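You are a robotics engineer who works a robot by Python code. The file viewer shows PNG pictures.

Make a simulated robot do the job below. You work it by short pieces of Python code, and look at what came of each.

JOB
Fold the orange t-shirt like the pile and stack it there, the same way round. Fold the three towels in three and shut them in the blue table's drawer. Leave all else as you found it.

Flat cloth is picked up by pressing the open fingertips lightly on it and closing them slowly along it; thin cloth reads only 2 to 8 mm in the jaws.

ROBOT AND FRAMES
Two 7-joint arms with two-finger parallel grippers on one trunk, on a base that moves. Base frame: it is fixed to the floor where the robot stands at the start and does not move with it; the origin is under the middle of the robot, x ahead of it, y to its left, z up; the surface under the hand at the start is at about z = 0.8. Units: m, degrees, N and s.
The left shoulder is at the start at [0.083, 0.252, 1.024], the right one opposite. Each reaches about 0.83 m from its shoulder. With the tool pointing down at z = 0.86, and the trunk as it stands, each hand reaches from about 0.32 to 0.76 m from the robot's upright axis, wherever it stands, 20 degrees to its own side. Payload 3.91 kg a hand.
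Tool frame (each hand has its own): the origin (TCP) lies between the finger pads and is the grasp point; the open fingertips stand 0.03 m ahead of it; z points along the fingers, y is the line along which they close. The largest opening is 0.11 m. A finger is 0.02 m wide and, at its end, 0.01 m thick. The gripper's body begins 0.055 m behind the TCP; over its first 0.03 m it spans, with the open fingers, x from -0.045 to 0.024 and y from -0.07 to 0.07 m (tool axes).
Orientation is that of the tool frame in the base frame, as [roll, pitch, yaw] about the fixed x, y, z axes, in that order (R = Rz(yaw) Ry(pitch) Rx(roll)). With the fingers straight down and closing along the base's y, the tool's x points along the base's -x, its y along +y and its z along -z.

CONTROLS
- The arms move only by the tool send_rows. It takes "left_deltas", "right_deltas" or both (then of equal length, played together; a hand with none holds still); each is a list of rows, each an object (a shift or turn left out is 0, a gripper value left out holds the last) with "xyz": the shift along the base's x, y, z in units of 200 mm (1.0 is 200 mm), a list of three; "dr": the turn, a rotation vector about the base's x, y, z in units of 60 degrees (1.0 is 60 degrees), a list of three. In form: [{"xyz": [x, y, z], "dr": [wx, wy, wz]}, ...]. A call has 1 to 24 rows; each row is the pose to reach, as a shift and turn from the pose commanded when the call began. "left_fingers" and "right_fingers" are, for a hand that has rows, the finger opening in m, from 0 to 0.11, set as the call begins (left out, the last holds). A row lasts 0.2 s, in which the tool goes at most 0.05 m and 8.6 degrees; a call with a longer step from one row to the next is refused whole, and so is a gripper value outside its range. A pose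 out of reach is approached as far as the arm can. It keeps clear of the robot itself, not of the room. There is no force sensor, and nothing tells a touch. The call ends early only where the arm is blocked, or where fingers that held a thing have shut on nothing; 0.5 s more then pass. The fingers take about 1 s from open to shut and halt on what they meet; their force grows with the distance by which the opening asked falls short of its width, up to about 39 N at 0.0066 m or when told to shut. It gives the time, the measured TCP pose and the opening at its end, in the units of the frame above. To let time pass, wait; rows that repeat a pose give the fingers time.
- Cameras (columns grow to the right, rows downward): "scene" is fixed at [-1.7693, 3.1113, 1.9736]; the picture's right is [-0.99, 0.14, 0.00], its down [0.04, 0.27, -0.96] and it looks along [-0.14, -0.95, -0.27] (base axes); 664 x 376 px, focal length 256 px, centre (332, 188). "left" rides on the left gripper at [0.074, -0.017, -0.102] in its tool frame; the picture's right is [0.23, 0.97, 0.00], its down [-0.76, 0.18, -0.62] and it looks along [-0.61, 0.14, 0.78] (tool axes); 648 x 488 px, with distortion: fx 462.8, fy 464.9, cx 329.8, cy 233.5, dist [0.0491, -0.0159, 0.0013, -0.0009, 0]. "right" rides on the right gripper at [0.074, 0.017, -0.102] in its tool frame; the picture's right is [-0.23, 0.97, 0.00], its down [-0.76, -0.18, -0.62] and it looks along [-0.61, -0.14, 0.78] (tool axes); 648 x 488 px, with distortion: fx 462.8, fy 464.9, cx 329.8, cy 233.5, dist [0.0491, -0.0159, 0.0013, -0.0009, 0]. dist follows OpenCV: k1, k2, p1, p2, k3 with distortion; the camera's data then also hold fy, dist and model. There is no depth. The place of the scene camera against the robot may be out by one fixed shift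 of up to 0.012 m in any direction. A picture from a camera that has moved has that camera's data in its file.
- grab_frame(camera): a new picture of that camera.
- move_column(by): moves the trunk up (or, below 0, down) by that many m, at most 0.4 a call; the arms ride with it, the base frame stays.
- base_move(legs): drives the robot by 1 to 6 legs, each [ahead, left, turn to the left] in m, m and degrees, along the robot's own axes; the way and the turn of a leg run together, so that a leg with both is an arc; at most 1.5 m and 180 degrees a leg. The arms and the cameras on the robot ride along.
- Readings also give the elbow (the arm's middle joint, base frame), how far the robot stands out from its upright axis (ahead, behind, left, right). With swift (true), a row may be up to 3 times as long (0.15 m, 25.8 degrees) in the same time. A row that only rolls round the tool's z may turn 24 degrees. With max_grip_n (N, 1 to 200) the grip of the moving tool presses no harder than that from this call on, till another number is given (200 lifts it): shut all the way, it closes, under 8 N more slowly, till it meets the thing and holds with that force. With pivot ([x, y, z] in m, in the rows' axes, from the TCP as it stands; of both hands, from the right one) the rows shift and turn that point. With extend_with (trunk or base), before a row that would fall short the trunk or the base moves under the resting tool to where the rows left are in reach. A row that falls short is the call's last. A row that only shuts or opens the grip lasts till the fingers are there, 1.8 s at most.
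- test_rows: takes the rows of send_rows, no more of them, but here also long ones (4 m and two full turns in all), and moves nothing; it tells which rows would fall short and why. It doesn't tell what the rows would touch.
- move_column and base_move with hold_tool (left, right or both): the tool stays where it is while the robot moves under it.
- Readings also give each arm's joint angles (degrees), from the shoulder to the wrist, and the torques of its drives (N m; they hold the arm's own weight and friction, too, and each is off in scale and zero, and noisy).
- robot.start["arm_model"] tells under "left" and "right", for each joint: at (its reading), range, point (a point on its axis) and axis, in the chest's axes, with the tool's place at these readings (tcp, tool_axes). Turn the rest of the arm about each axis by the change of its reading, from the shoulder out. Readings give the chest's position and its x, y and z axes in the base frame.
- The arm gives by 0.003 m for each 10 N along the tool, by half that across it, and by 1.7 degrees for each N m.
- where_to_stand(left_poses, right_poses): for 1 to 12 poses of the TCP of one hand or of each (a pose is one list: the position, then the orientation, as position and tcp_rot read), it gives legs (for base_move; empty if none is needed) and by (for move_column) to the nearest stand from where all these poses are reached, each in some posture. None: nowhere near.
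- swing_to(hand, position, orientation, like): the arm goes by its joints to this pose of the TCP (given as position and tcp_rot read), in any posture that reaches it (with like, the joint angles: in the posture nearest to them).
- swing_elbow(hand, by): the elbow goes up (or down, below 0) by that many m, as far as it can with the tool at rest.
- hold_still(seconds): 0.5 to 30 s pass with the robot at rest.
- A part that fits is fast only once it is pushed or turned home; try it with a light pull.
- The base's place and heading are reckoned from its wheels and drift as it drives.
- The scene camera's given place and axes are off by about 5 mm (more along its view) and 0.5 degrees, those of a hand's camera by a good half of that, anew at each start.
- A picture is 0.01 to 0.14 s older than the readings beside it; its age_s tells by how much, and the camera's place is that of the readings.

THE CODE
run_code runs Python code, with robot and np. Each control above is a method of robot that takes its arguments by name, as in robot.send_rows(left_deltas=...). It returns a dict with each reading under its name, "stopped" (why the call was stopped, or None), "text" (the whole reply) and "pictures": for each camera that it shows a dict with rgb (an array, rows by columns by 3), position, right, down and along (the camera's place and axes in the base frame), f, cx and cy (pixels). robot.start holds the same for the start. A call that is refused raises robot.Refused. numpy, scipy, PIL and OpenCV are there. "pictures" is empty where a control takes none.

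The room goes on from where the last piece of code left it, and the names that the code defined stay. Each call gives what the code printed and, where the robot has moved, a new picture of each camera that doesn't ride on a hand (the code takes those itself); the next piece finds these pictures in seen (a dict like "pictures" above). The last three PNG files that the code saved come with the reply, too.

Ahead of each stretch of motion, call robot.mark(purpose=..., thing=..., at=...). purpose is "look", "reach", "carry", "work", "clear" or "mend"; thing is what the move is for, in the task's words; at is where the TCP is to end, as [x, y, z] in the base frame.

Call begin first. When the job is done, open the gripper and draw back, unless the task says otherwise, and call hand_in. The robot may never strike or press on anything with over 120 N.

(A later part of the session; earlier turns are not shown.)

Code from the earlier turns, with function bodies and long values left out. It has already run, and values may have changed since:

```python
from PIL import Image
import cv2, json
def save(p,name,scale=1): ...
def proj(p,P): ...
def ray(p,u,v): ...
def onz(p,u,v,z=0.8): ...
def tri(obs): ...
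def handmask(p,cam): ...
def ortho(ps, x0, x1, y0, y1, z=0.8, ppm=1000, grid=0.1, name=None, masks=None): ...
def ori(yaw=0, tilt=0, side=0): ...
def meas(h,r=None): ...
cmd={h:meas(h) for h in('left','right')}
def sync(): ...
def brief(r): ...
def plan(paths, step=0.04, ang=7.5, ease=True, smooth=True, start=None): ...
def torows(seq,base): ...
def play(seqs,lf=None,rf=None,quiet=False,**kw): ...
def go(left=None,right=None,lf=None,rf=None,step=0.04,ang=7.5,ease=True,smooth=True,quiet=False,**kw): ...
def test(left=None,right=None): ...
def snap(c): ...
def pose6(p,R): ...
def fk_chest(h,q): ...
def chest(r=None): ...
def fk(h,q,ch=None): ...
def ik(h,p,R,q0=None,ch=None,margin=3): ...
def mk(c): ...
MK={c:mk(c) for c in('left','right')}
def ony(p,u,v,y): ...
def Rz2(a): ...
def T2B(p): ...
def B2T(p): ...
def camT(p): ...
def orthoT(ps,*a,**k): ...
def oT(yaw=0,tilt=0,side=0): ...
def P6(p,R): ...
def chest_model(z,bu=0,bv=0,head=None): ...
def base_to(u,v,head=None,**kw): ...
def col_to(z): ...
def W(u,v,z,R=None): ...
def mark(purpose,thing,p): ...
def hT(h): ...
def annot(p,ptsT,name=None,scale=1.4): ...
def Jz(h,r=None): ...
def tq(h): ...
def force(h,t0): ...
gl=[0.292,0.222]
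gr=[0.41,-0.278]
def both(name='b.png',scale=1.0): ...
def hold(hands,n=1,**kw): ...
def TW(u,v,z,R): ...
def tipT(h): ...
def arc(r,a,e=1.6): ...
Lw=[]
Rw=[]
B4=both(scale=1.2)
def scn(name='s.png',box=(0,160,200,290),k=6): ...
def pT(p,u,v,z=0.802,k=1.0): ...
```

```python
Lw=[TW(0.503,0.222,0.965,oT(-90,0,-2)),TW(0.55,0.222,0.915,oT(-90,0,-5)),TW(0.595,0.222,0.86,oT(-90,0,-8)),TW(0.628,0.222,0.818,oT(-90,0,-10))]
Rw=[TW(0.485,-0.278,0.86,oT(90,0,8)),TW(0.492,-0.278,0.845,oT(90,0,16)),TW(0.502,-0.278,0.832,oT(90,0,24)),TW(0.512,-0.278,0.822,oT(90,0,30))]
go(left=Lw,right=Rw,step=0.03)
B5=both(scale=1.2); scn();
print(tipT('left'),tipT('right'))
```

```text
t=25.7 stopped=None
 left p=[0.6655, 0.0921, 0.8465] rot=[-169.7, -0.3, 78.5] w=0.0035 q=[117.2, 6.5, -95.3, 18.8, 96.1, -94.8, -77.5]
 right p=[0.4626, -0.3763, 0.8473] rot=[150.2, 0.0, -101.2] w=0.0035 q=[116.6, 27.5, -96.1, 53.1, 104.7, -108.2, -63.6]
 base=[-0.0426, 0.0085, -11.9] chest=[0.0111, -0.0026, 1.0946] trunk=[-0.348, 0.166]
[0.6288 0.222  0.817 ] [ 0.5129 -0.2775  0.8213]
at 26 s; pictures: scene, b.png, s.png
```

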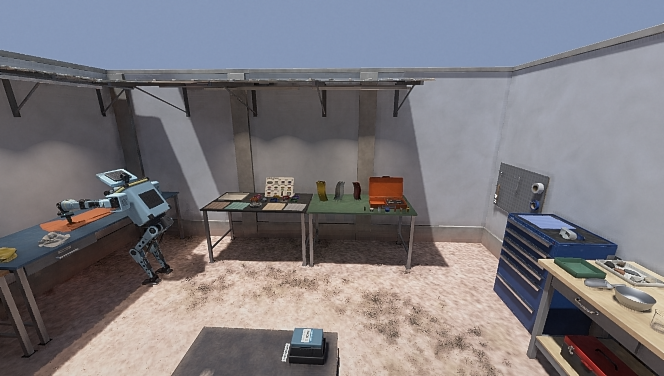

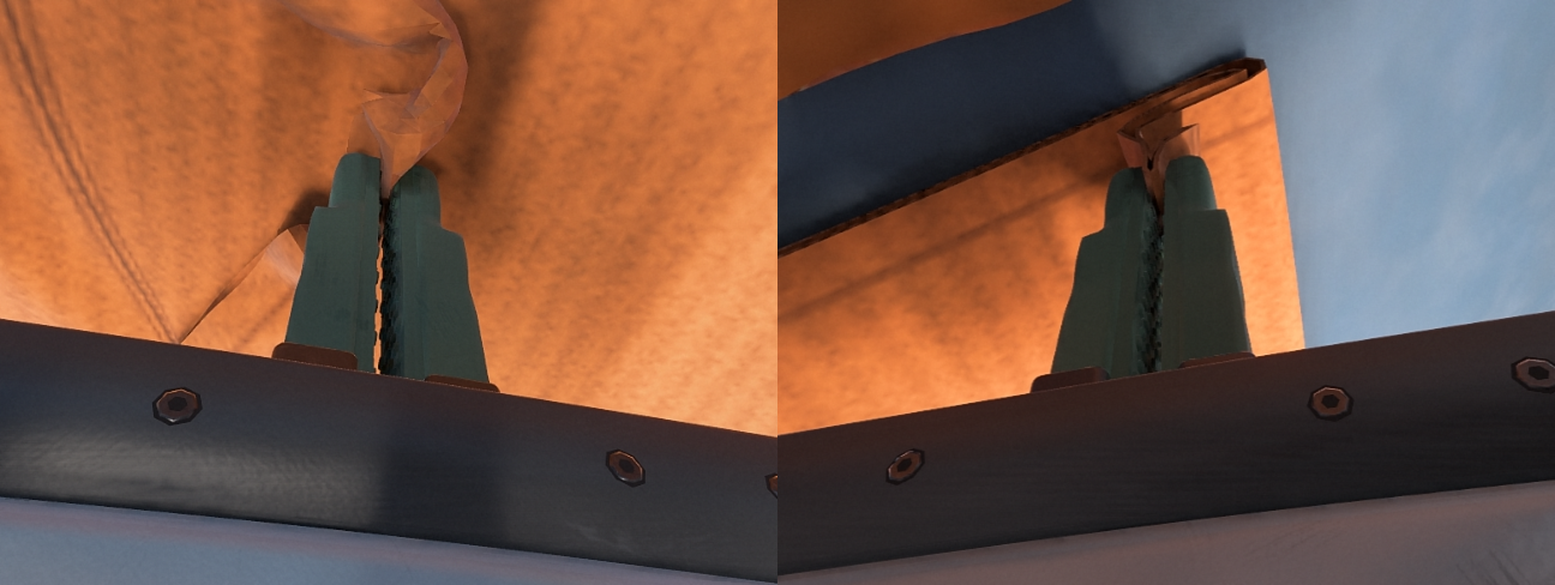

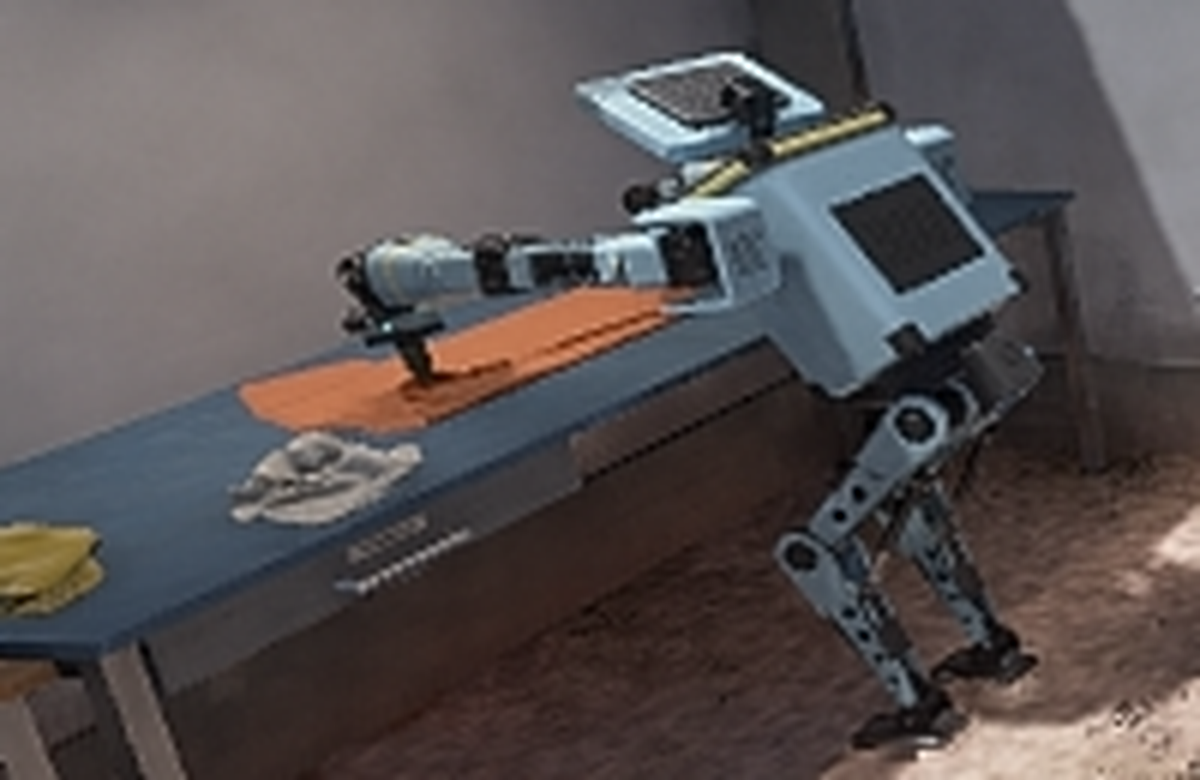

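```python
print(pT(B5['right'],1266-777.6,68,0.808,k=1.2),pT(B5['right'],1305-777.6,345,0.808,k=1.2))
mark('clear','the orange t-shirt',[0.70,0.222,0.87])
go(left=[TW(0.635,0.222,0.819,oT(-90,0,-7)),TW(0.67,0.222,0.82,oT(-90,0,3)),TW(0.715,0.222,0.835,oT(-90,0,14))],
   right=[TW(0.517,-0.278,0.823,oT(90,0,29)),TW(0.55,-0.278,0.823,oT(90,0,22)),TW(0.60,-0.278,0.835,oT(90,0,10))],lf=0.03,rf=0.03,step=0.015,ang=4)
B6=both(scale=1.2); scn();
```

```text
[ 0.468 -0.294  0.808] [ 0.466 -0.177  0.808]
t=27.7 stopped=None
 left p=[0.738, 0.0779, 0.8638] rot=[166.3, -0.2, 78.6] w=0.0304 q=[118.4, 11.2, -93.2, 28.5, 87.6, -73.1, -71.7]
 right p=[0.5398, -0.3916, 0.8642] rot=[170.1, -0.2, -101.4] w=0.0304 q=[119.0, 23.8, -93.3, 45.5, 95.1, -95.2, -68.6]
 base=[-0.0426, 0.0085, -11.9] chest=[0.0109, -0.0023, 1.0946] trunk=[-0.348, 0.166]
at 28 s; pictures: scene, b.png, s.png
```

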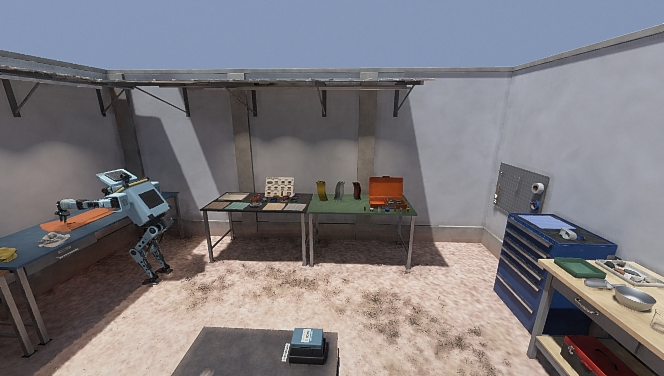

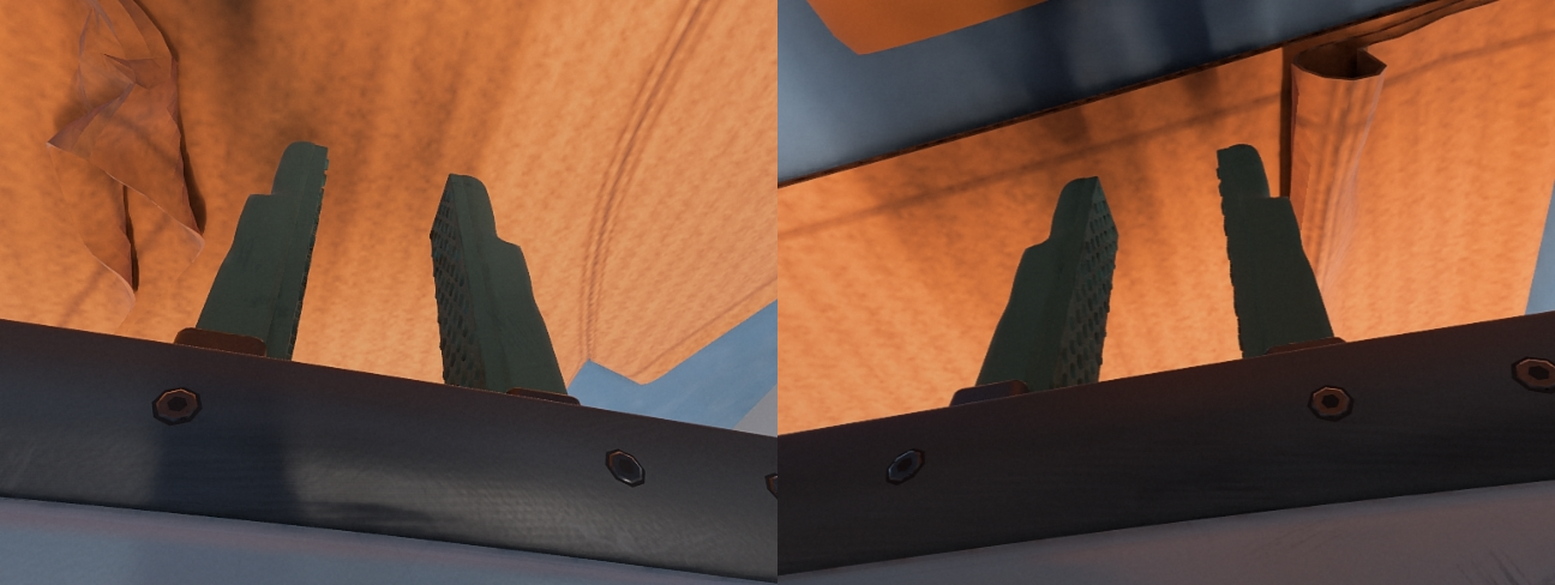

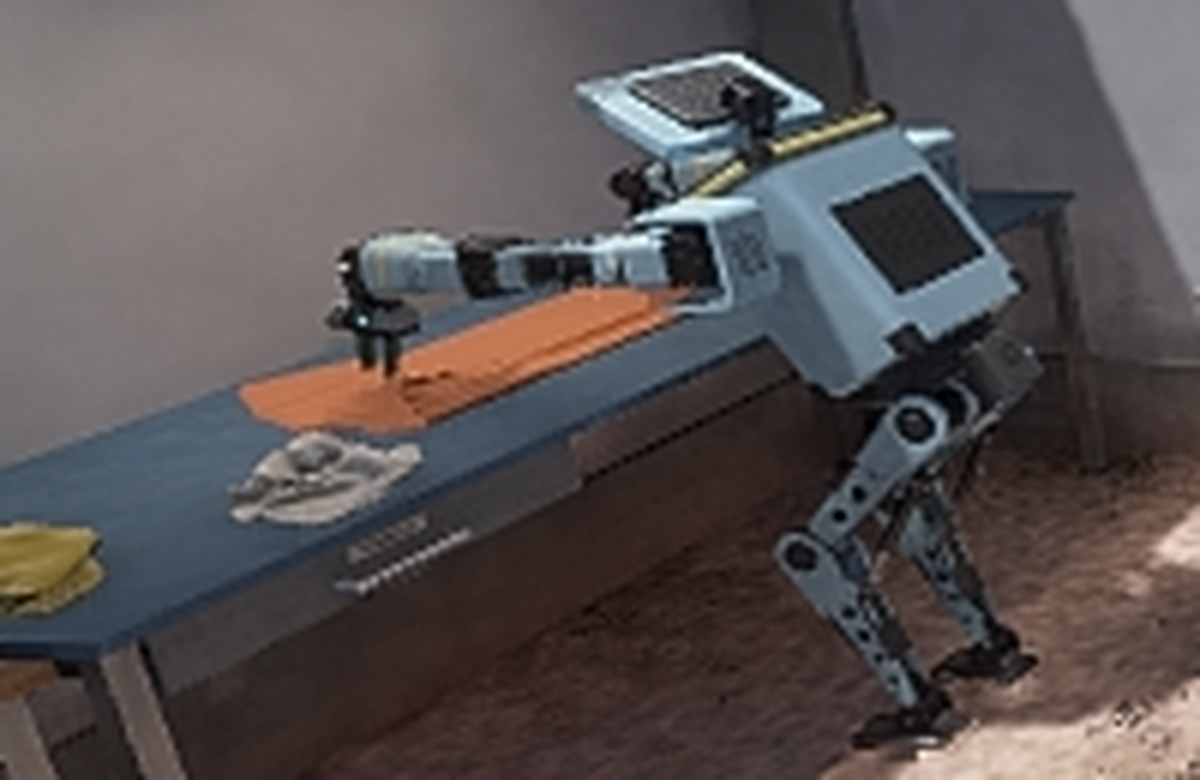

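```python
mark('reach','folded edge of the orange t-shirt',[0.49,0.335,0.835])
go(left=[W(0.66,0.27,0.95,oT(-90,0,8)),W(0.54,0.39,1.02,oT(-90,-6))],right=[W(0.57,-0.29,0.93,oT(90,0,4)),W(0.52,-0.33,1.02,oT(90,-4))],lf=0.05,rf=0.05)
B7=both(scale=1.2)
orthoT([B7['right'],B7['left']],0.35,1.02,-0.4,0.5,z=0.804,ppm=1400,grid=0.05,name='o.png',masks=[MK['right'],MK['left']]);
```

```text
t=30.0 stopped=None
 left p=[0.6064, 0.2757, 1.0191] rot=[179.9, -6.3, 78.5] w=0.0505 q=[138.4, 49.6, -96.5, 77.2, 93.9, -102.1, -63.2]
 right p=[0.445, -0.4258, 1.0198] rot=[-179.9, -4.1, -101.6] w=0.0505 q=[136.8, 47.5, -92.8, 85.0, 96.7, -102.3, -52.5]
 base=[-0.0426, 0.0085, -11.9] chest=[0.011, -0.0022, 1.0952] trunk=[-0.348, 0.166]
at 30 s; pictures: scene, b.png, o.png
```

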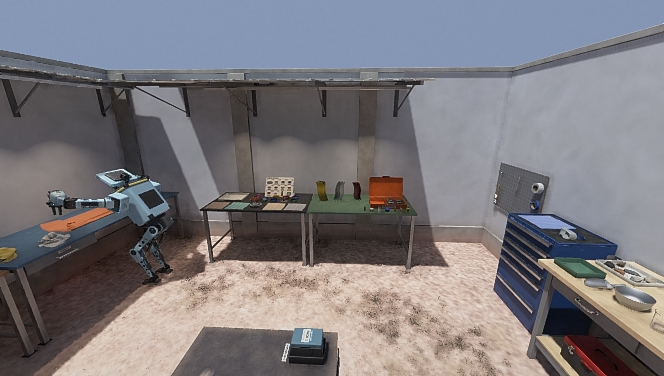

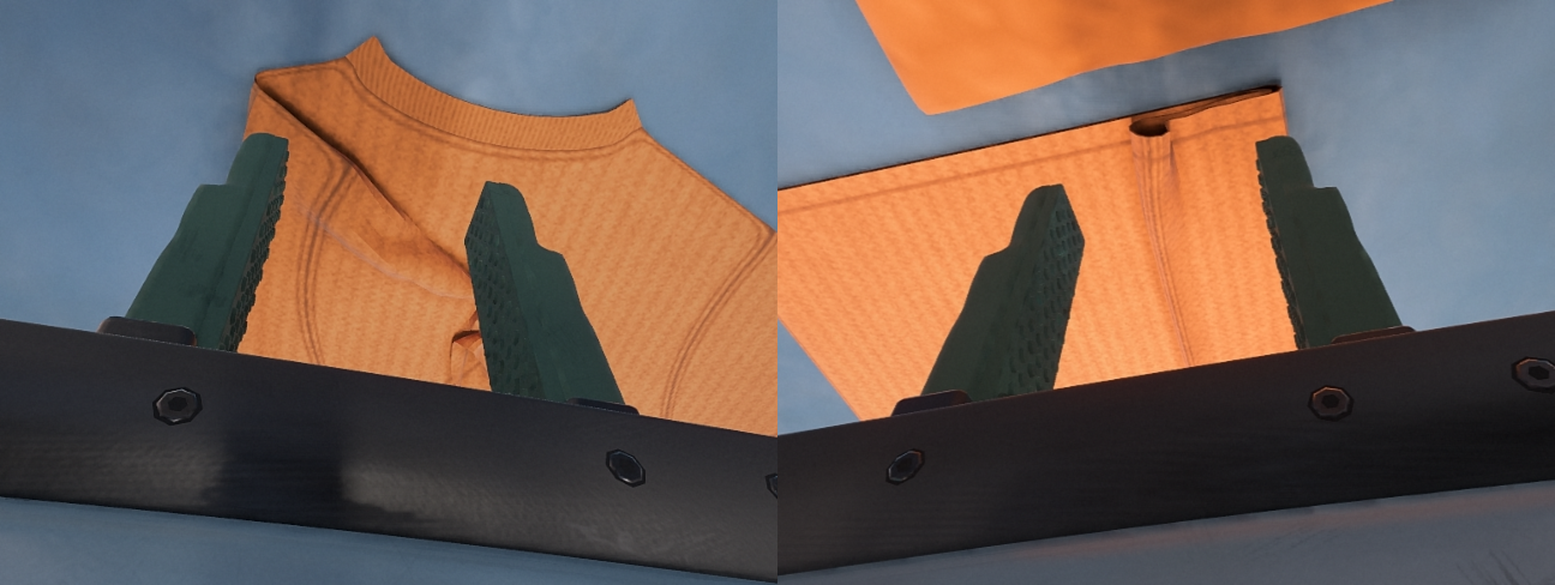

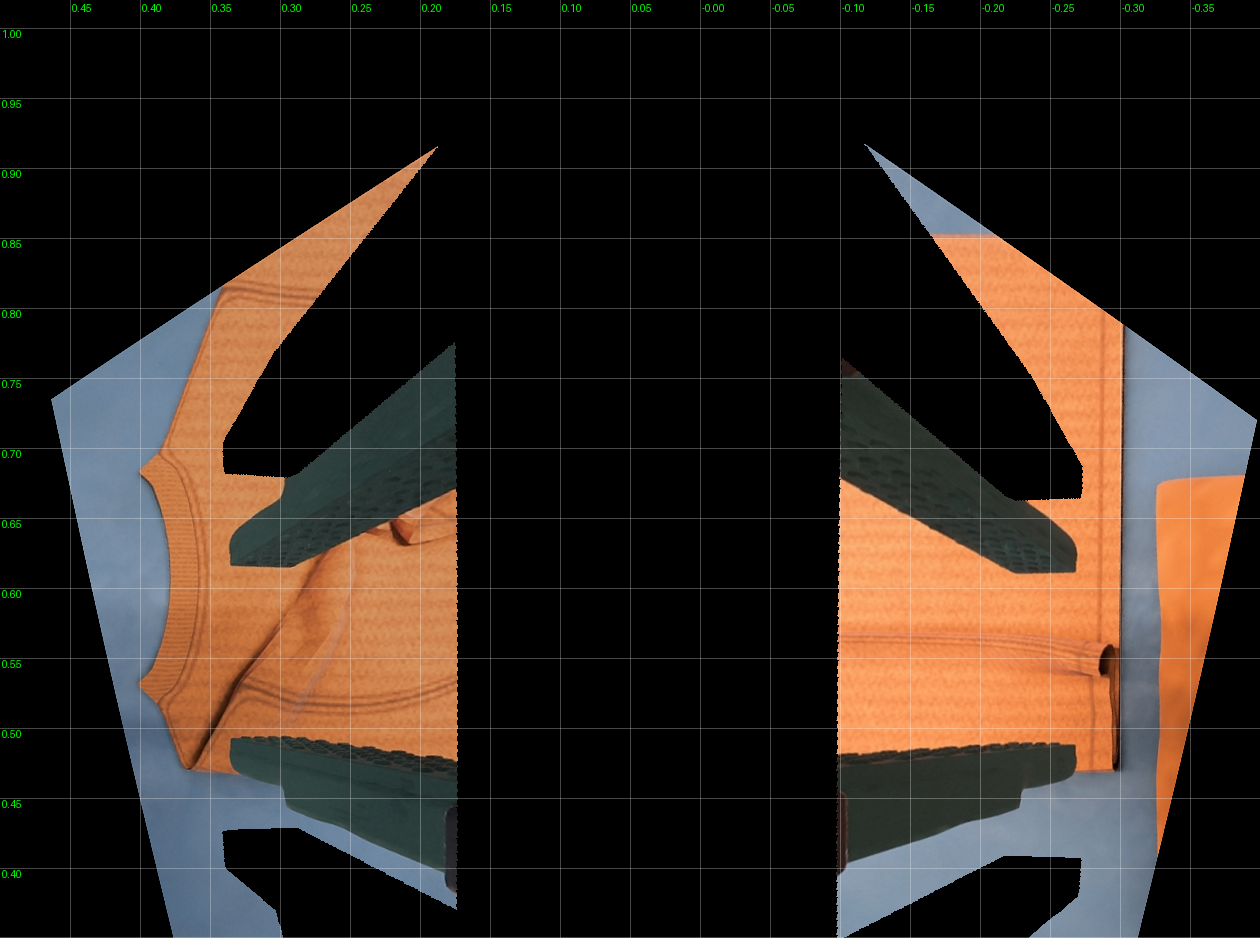

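```python
gl=[0.489,0.32]; gr=[0.489,-0.27]
go(left=[W(0.495,0.33,0.88,oT(-90)),W(*gl,0.842)],right=[W(0.495,-0.275,0.88,oT(90)),W(*gr,0.842)],lf=0.044,rf=0.044,quiet=True)
t0={h:tq(h) for h in cmd}
go(left=[W(*gl,0.8315)],right=[W(*gr,0.8315)],quiet=True)
print(hT('left'),force('left',t0['left']),hT('right'),force('right',t0['right']))
C1=both('a.png',scale=1.2)
```

```text
[0.4889 0.3203 0.8321] (array([-1.8,  1.4,  3.1]), 1.8) [ 0.4897 -0.2698  0.8328] (array([1.7, 0.5, 1.7]), 2.6)
at 32 s; pictures: scene, a.png
```

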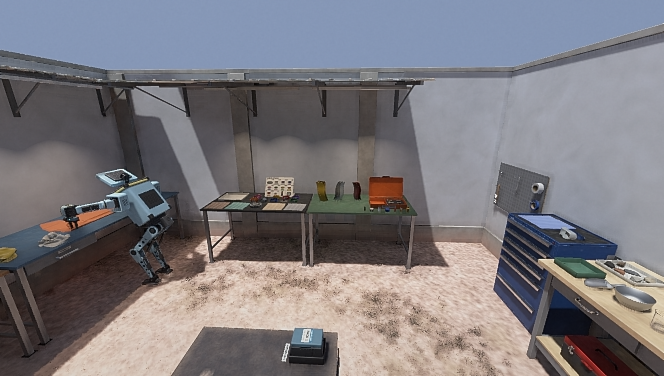

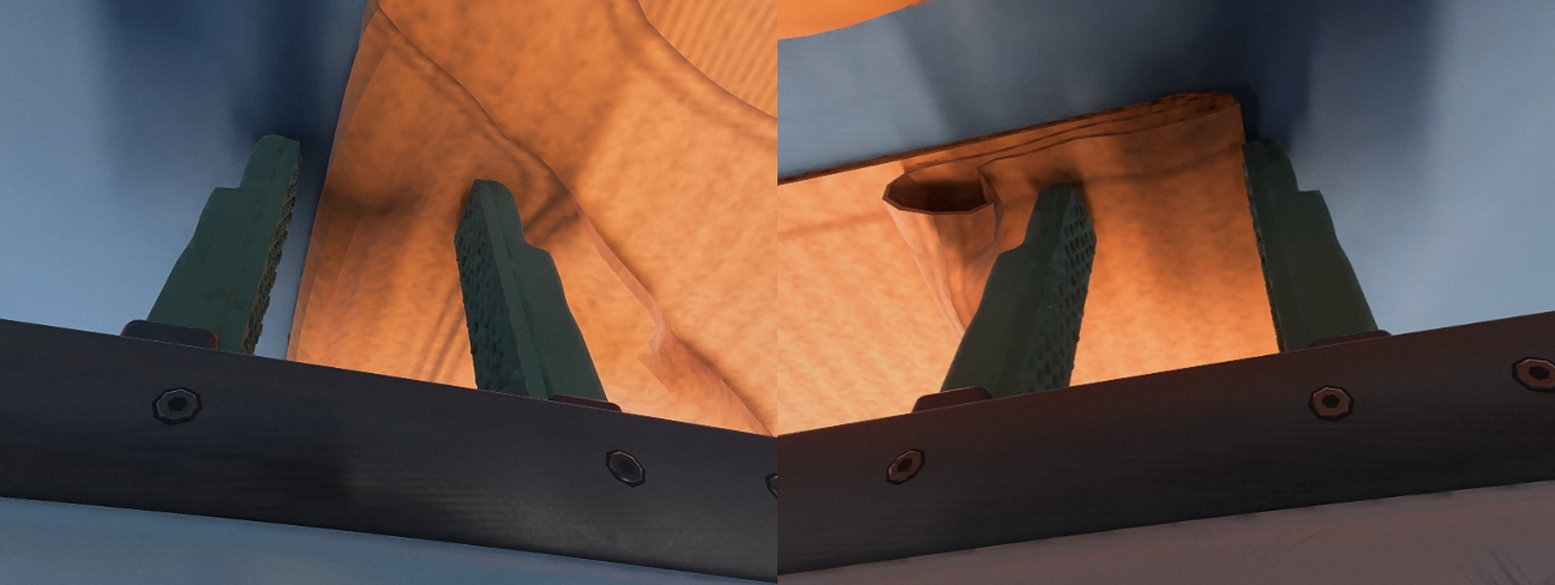

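```python
mark('work','draw the orange t-shirt nearer',[0.31,0.32,0.84])
play({'left':[W(*gl,0.831,cmd['left'][1])]*2,'right':[W(*gr,0.831,cmd['right'][1])]*2},lf=0,rf=0,max_grip_n=7)
C2=both(scale=1.2)
test(left=[W(0.47,0.32,0.838),W(0.305,0.32,0.838)],right=[W(0.47,-0.27,0.838),W(0.305,-0.27,0.838)])
```

```text
t=35.8 stopped=None
 left p=[0.5425, 0.2172, 0.8318] rot=[180.0, 0.1, 78.5] w=0.0043 q=[120.4, 54.5, -100.3, 97.1, 88.5, -79.4, -47.1]
 right p=[0.4277, -0.3611, 0.8328] rot=[-179.6, 0.2, -101.5] w=0.0093 q=[118.4, 48.2, -97.4, 97.6, 87.1, -80.8, -40.3]
 base=[-0.0426, 0.0085, -11.9] chest=[0.0106, -0.0022, 1.0955] trunk=[-0.348, 0.166]
every row is in reach
at 36 s; pictures: scene, b.png
```

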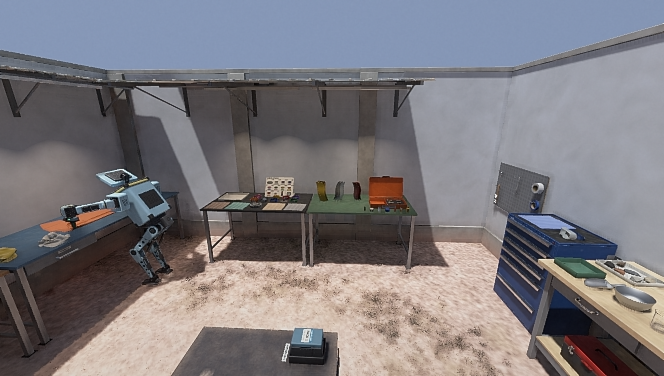

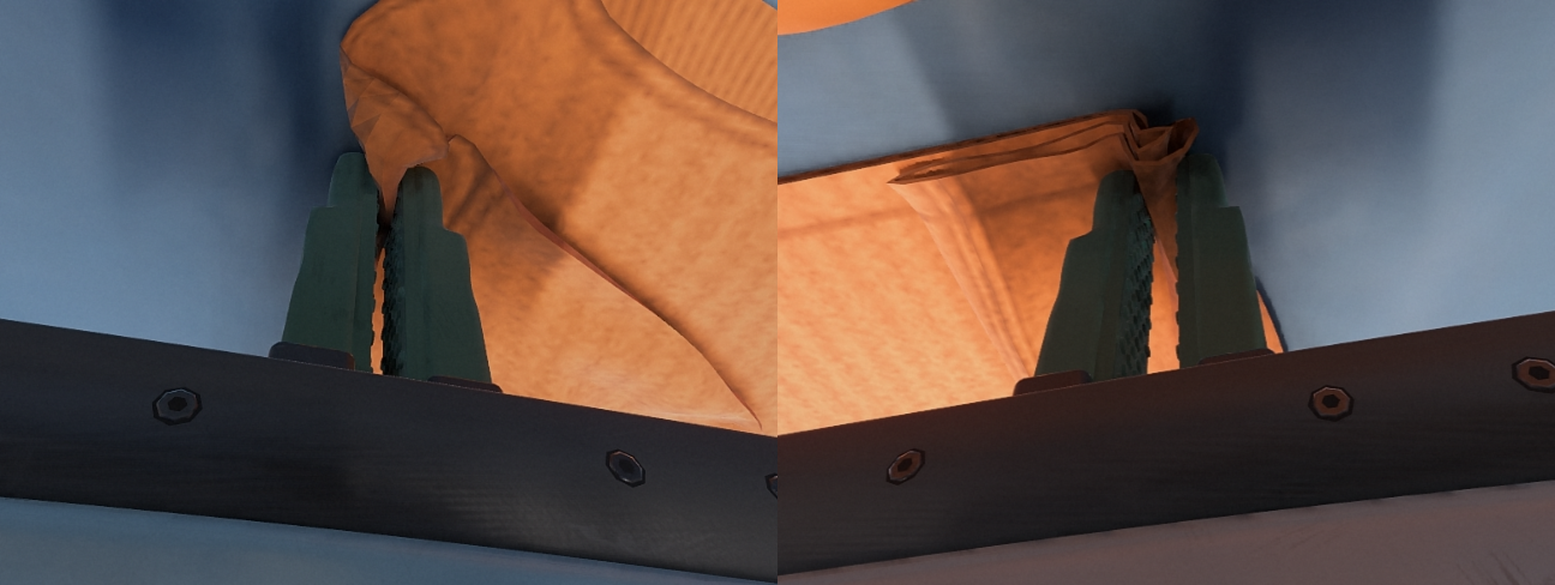

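```python
go(left=[W(0.475,0.321,0.837),W(0.308,0.322,0.837)],right=[W(0.475,-0.27,0.837),W(0.308,-0.27,0.837)],step=0.025,lf=0,rf=0,max_grip_n=25)
C3=both(scale=1.2); scn();
```

```text
t=38.0 stopped=None
 left p=[0.3661, 0.2546, 0.8362] rot=[-179.7, -0.1, 78.5] w=0.0038 q=[120.7, 77.3, -102.4, 136.5, 80.9, -81.6, -30.0]
 right p=[0.2501, -0.3255, 0.8368] rot=[-179.8, 0.0, -101.5] w=0.0070 q=[119.5, 67.0, -101.2, 137.8, 80.1, -82.0, -18.6]
 base=[-0.0426, 0.0085, -11.9] chest=[0.0113, -0.0025, 1.0941] trunk=[-0.348, 0.166]
at 39 s; pictures: scene, b.png, s.png
```

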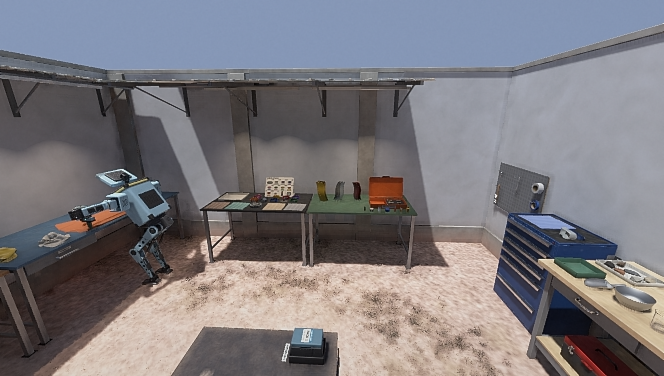

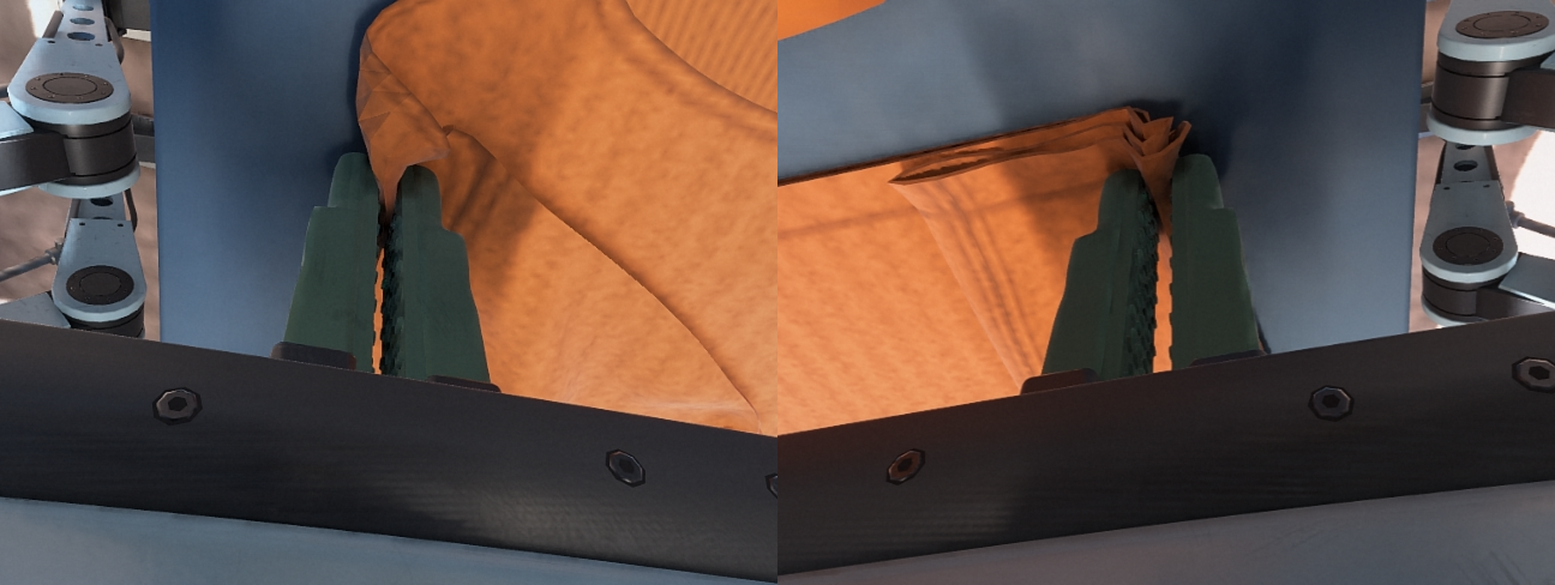

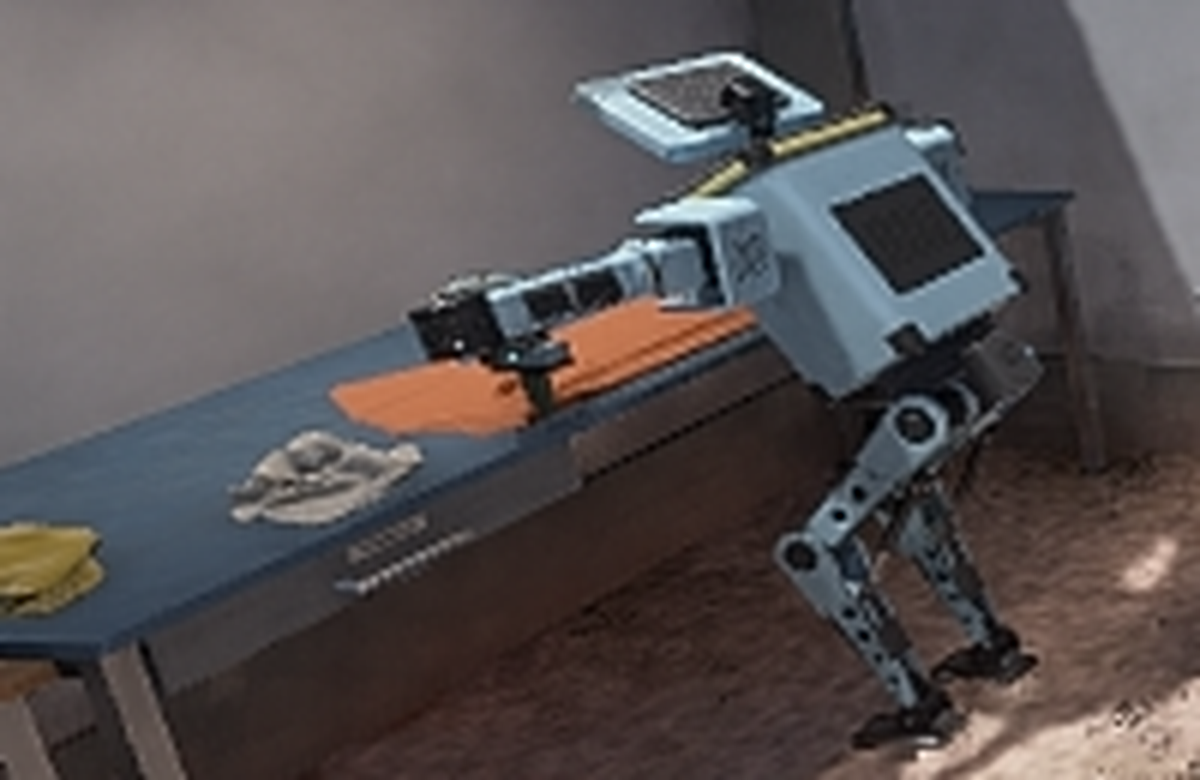

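```python
mark('clear','the orange t-shirt',[0.36,0.3,0.92])
go(left=[W(0.308,0.322,0.8325)],right=[W(0.308,-0.27,0.833)],quiet=True)
hold(['left','right'],1,lf=0.04,rf=0.04,quiet=True)
C4=both('a.png',scale=1.2)
go(left=[W(0.315,0.322,0.87),W(0.44,0.33,1.0,oT(-90,-3))],right=[W(0.315,-0.27,0.87),W(0.44,-0.28,1.0,oT(90,-3))])
C5=both(scale=1.2)
orthoT([C5['right'],C5['left']],0.2,0.85,-0.4,0.5,z=0.804,ppm=1400,grid=0.05,name='o.png');
```

```text
t=42.0 stopped=None
 left p=[0.4971, 0.2361, 0.9994] rot=[-179.8, -3.1, 78.8] w=0.0400 q=[136.8, 60.0, -92.2, 106.8, 99.1, -101.2, -42.4]
 right p=[0.3772, -0.362, 0.9998] rot=[179.8, -2.9, -101.5] w=0.0400 q=[135.3, 53.1, -90.3, 107.3, 100.1, -100.6, -35.3]
 base=[-0.0426, 0.0085, -11.9] chest=[0.0109, -0.0024, 1.0951] trunk=[-0.348, 0.166]
at 42 s; pictures: scene, a.png, b.png, o.png
```

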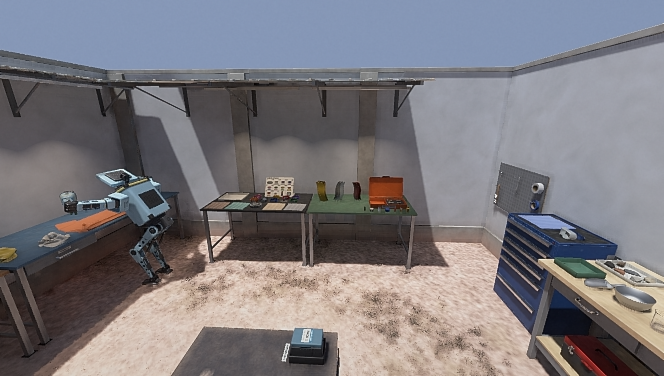

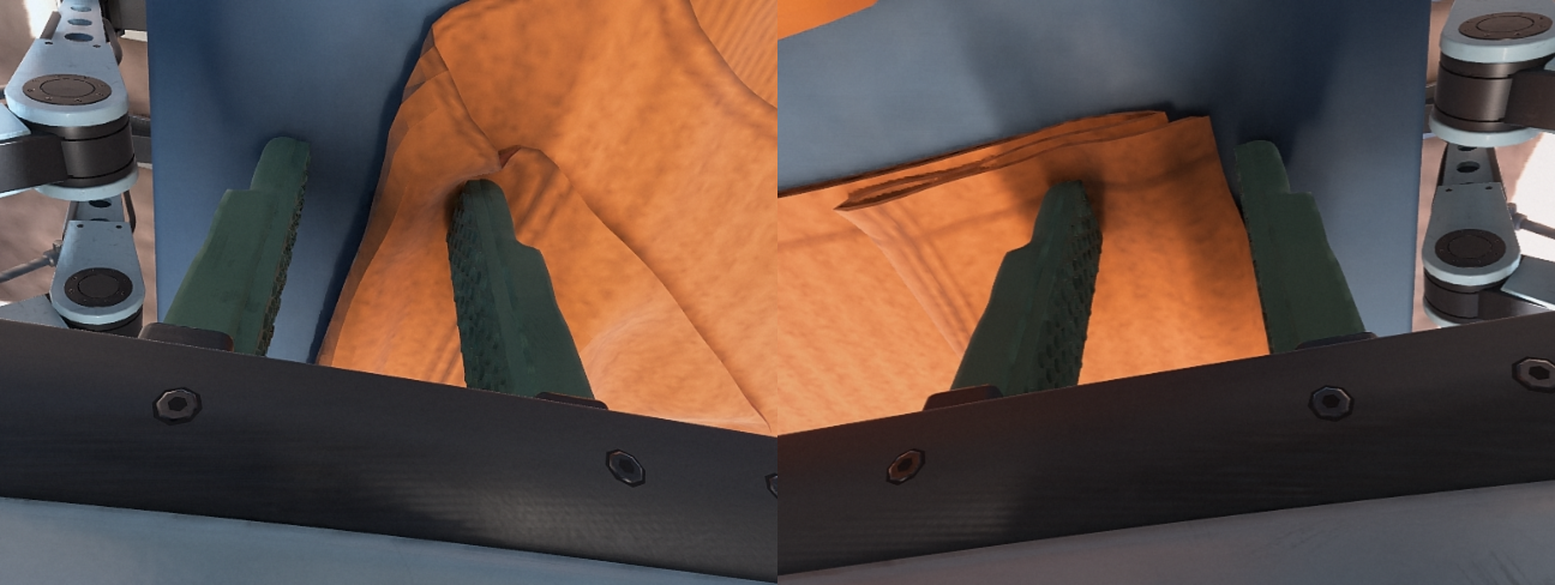

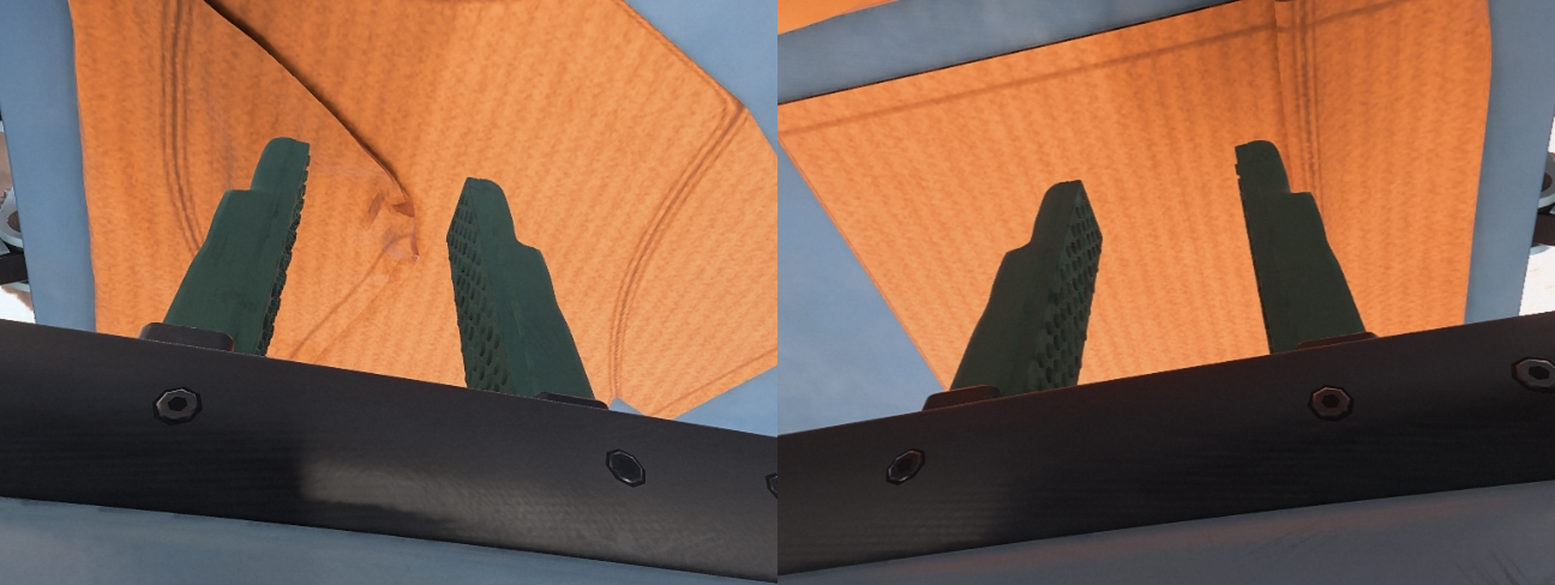

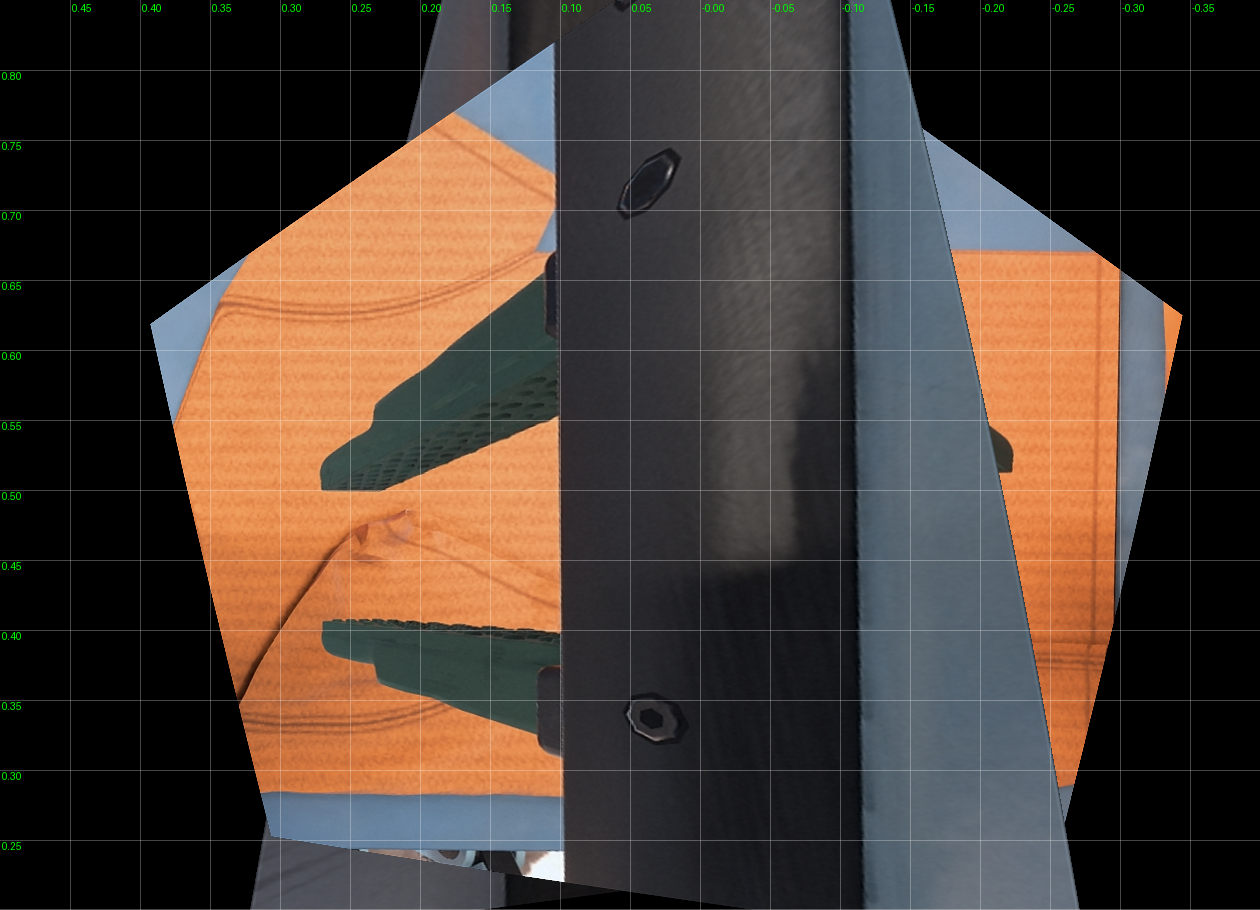

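```python
mark('reach','far sleeve and hem of the orange t-shirt',[0.762,0.226,0.832])
base_to(0.06,0.0)
print(hT('left'),hT('right'))
gl=[0.764,0.226]; gr=[0.644,-0.278]
test(left=[W(0.75,0.226,0.89,oT(-90)),W(*gl,0.831)],right=[W(0.64,-0.278,0.89,oT(90)),W(*gr,0.831)])
```

```text
base T [ 0.057 -0.004  0.   ] -11.4 None
[0.5416 0.335  0.9986] [ 0.5476 -0.2753  0.9991]
every row is in reach
at 43 s; pictures: scene
```

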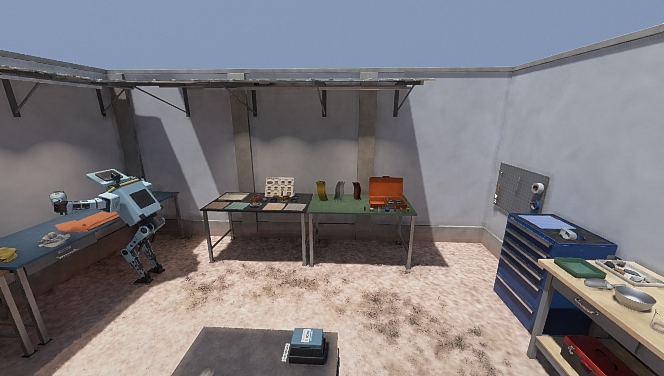

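```python
go(left=[W(0.70,0.25,0.92,oT(-90)),W(*gl,0.862)],right=[W(0.62,-0.278,0.92,oT(90)),W(*gr,0.862)],quiet=True)
def tips_annot(h,p,c,w,z=0.803,R=None):
    # outline of the two fingertips' footprints for a tip centre c (table axes)
    R=(R or cmd[h][1]).as_matrix(); im=p['rgb'].copy(); C=T2B([c[0],c[1],z])
    for s in(-1,1):
        pts=[C+R[:,0]*a+R[:,1]*s*b for a,b in[(-.01,w/2),(.01,w/2),(.01,w/2+.01),(-.01,w/2+.01)]]
        cv2.polylines(im,[proj(p,np.array(pts)).round().astype(np.int32)],True,(0,255,0),1)
    return im
def aim(cl=None,cr=None,wl=0.04,wr=0.04,z=0.803,name='b.png',scale=1.2,Rl=None,Rr=None):
    ps={h:snap(h) for h in cmd}
    a=tips_annot('left',ps['left'],cl,wl,z,Rl) if cl is not None else ps['left']['rgb']
    b=tips_annot('right',ps['right'],cr,wr,z,Rr) if cr is not None else ps['right']['rgb']
    im=Image.fromarray(np.hstack([a,b])); im.resize((int(im.width*scale),int(im.height*scale)),Image.LANCZOS).save(name); return ps
D1=aim(gl,gr)
```

```text
at 46 s; pictures: scene, b.png
```

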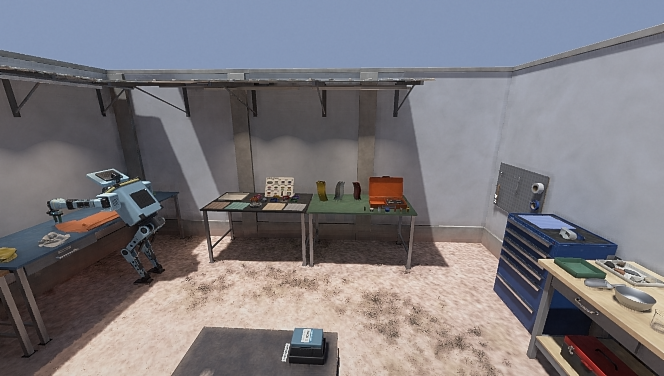

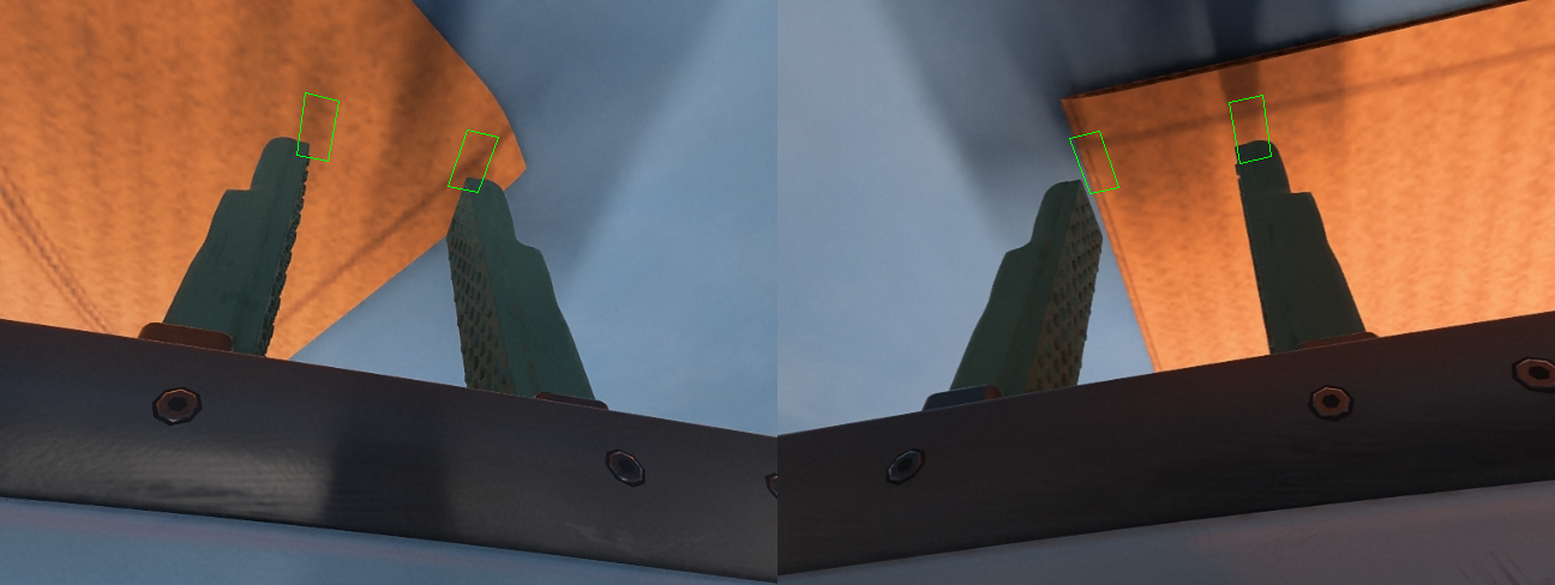

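```python
def touch(tg,z0=0.839,z1=0.8305,fmin=2.0,dz=0.0015,nmax=4,Rs=None):
    # tg: {hand:(u,v)}; lower to z1, then a little more until the drives show a light press
    Rs=Rs or {}
    go(**{h:[W(*c,z0,Rs.get(h))] for h,c in tg.items()},quiet=True,step=0.03)
    t0={h:tq(h) for h in tg}; z={h:z1 for h in tg}
    for i in range(nmax):
        go(**{h:[W(*c,z[h])] for h,c in tg.items()},quiet=True)
        ok=True
        for h in tg:
            F=force(h,t0[h]); lag=meas(h)[0][2]-z[h]; print(h,round(z[h],4),'lag %.4f'%lag,F)
            if max(F[1],F[0][2])<fmin and lag<0.0008: z[h]-=dz; ok=False
        if ok: break
    return z
def pinch(hands,n=7):
    return hold(hands,1,lf=0 if 'left' in hands else None,rf=0 if 'right' in hands else None,max_grip_n=n)
touch({'left':gl,'right':gr})
mark('work','fold the far side of the orange t-shirt',[0.41,0.226,0.845])
pinch(['left','right'])
D2=both(scale=1.2)
```

```text
left 0.8305 lag 0.0004 (array([-4.2,  1.4,  1.6]), -0.2)
right 0.8305 lag 0.0007 (array([1.3, 0.2, 0.6]), 1.3)
left 0.829 lag 0.0009 (array([ 2.1, -0.9, -0.3]), 0.6)
right 0.829 lag 0.0018 (array([-1.6, -0.4,  2.7]), 1.9)
t=51.2 stopped=None
 left p=[0.7925, 0.0705, 0.8297] rot=[179.9, -0.1, 78.5] w=0.0041 q=[115.6, 10.6, -92.7, 27.9, 90.7, -83.7, -73.0]
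 right p=[0.5754, -0.3994, 0.8307] rot=[179.9, 0.0, -101.3] w=0.0052 q=[117.9, 43.3, -96.4, 84.3, 88.7, -81.5, -48.6]
 base=[0.0555, -0.0157, -11.4] chest=[0.1127, -0.0216, 1.0945] trunk=[-0.349, 0.166]
at 51 s; pictures: scene, b.png
```

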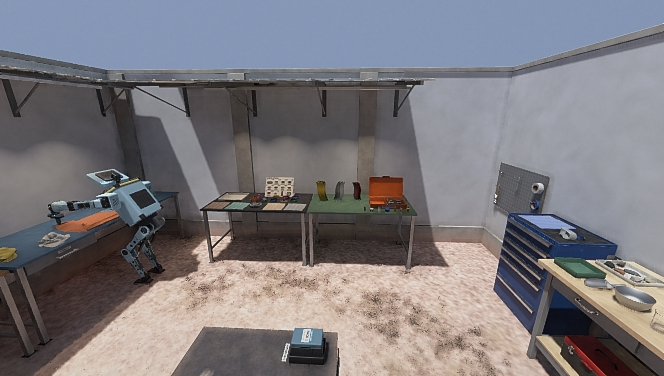

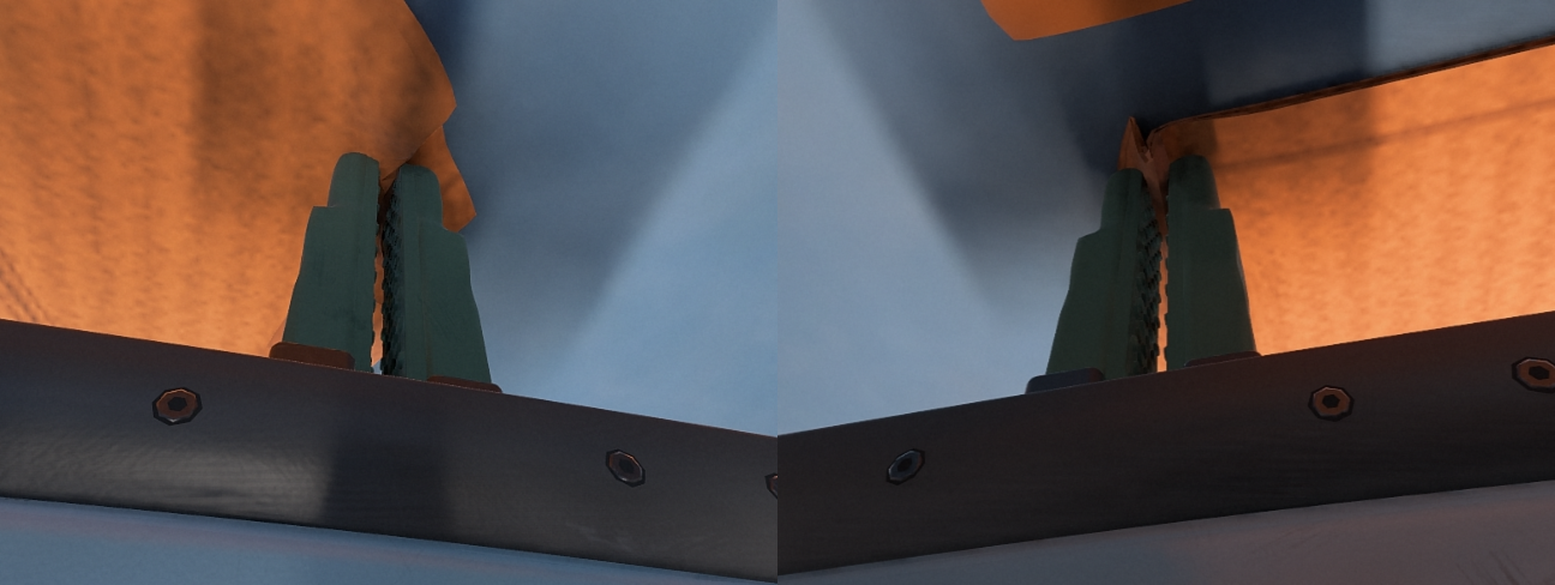

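```python
print(pT(D2['left'],15,283,k=1.2),pT(D1['left'],5,195,k=1.2),pT(D1['left'],112,335,k=1.2))
Lw=[];Rw=[]
for a in(12,30,50,70,90):
    c,s=arc(0.186,a); Lw.append(TW(0.578+c,0.226,0.802+s*0.94,oT(-90)))
    c,s=arc(0.066,a); Rw.append(TW(0.578+c,-0.278,0.802+s*0.9,oT(90)))
go(left=Lw,right=Rw,step=0.035,max_grip_n=25,lf=0,rf=0)
D3=both(scale=1.2)
orthoT([D3['right'],D3['left']],0.2,0.75,-0.4,0.4,z=0.804,ppm=1400,grid=0.05,name='o.png',masks=[MK['right'],MK['left']]);
```

```text
[0.66  0.172 0.802] [0.643 0.179 0.802] [0.671 0.12  0.802]
t=53.4 stopped=None
 left p=[0.6111, 0.1073, 1.0074] rot=[179.9, -0.1, 78.6] w=0.0038 q=[134.9, 43.5, -89.9, 99.1, 101.6, -98.0, -33.8]
 right p=[0.5113, -0.3863, 0.8919] rot=[179.9, -0.1, -101.4] w=0.0046 q=[123.4, 52.6, -93.7, 103.1, 91.2, -88.1, -39.4]
 base=[0.0555, -0.0157, -11.4] chest=[0.1131, -0.0216, 1.0948] trunk=[-0.349, 0.166]
at 53 s; pictures: scene, b.png, o.png
```

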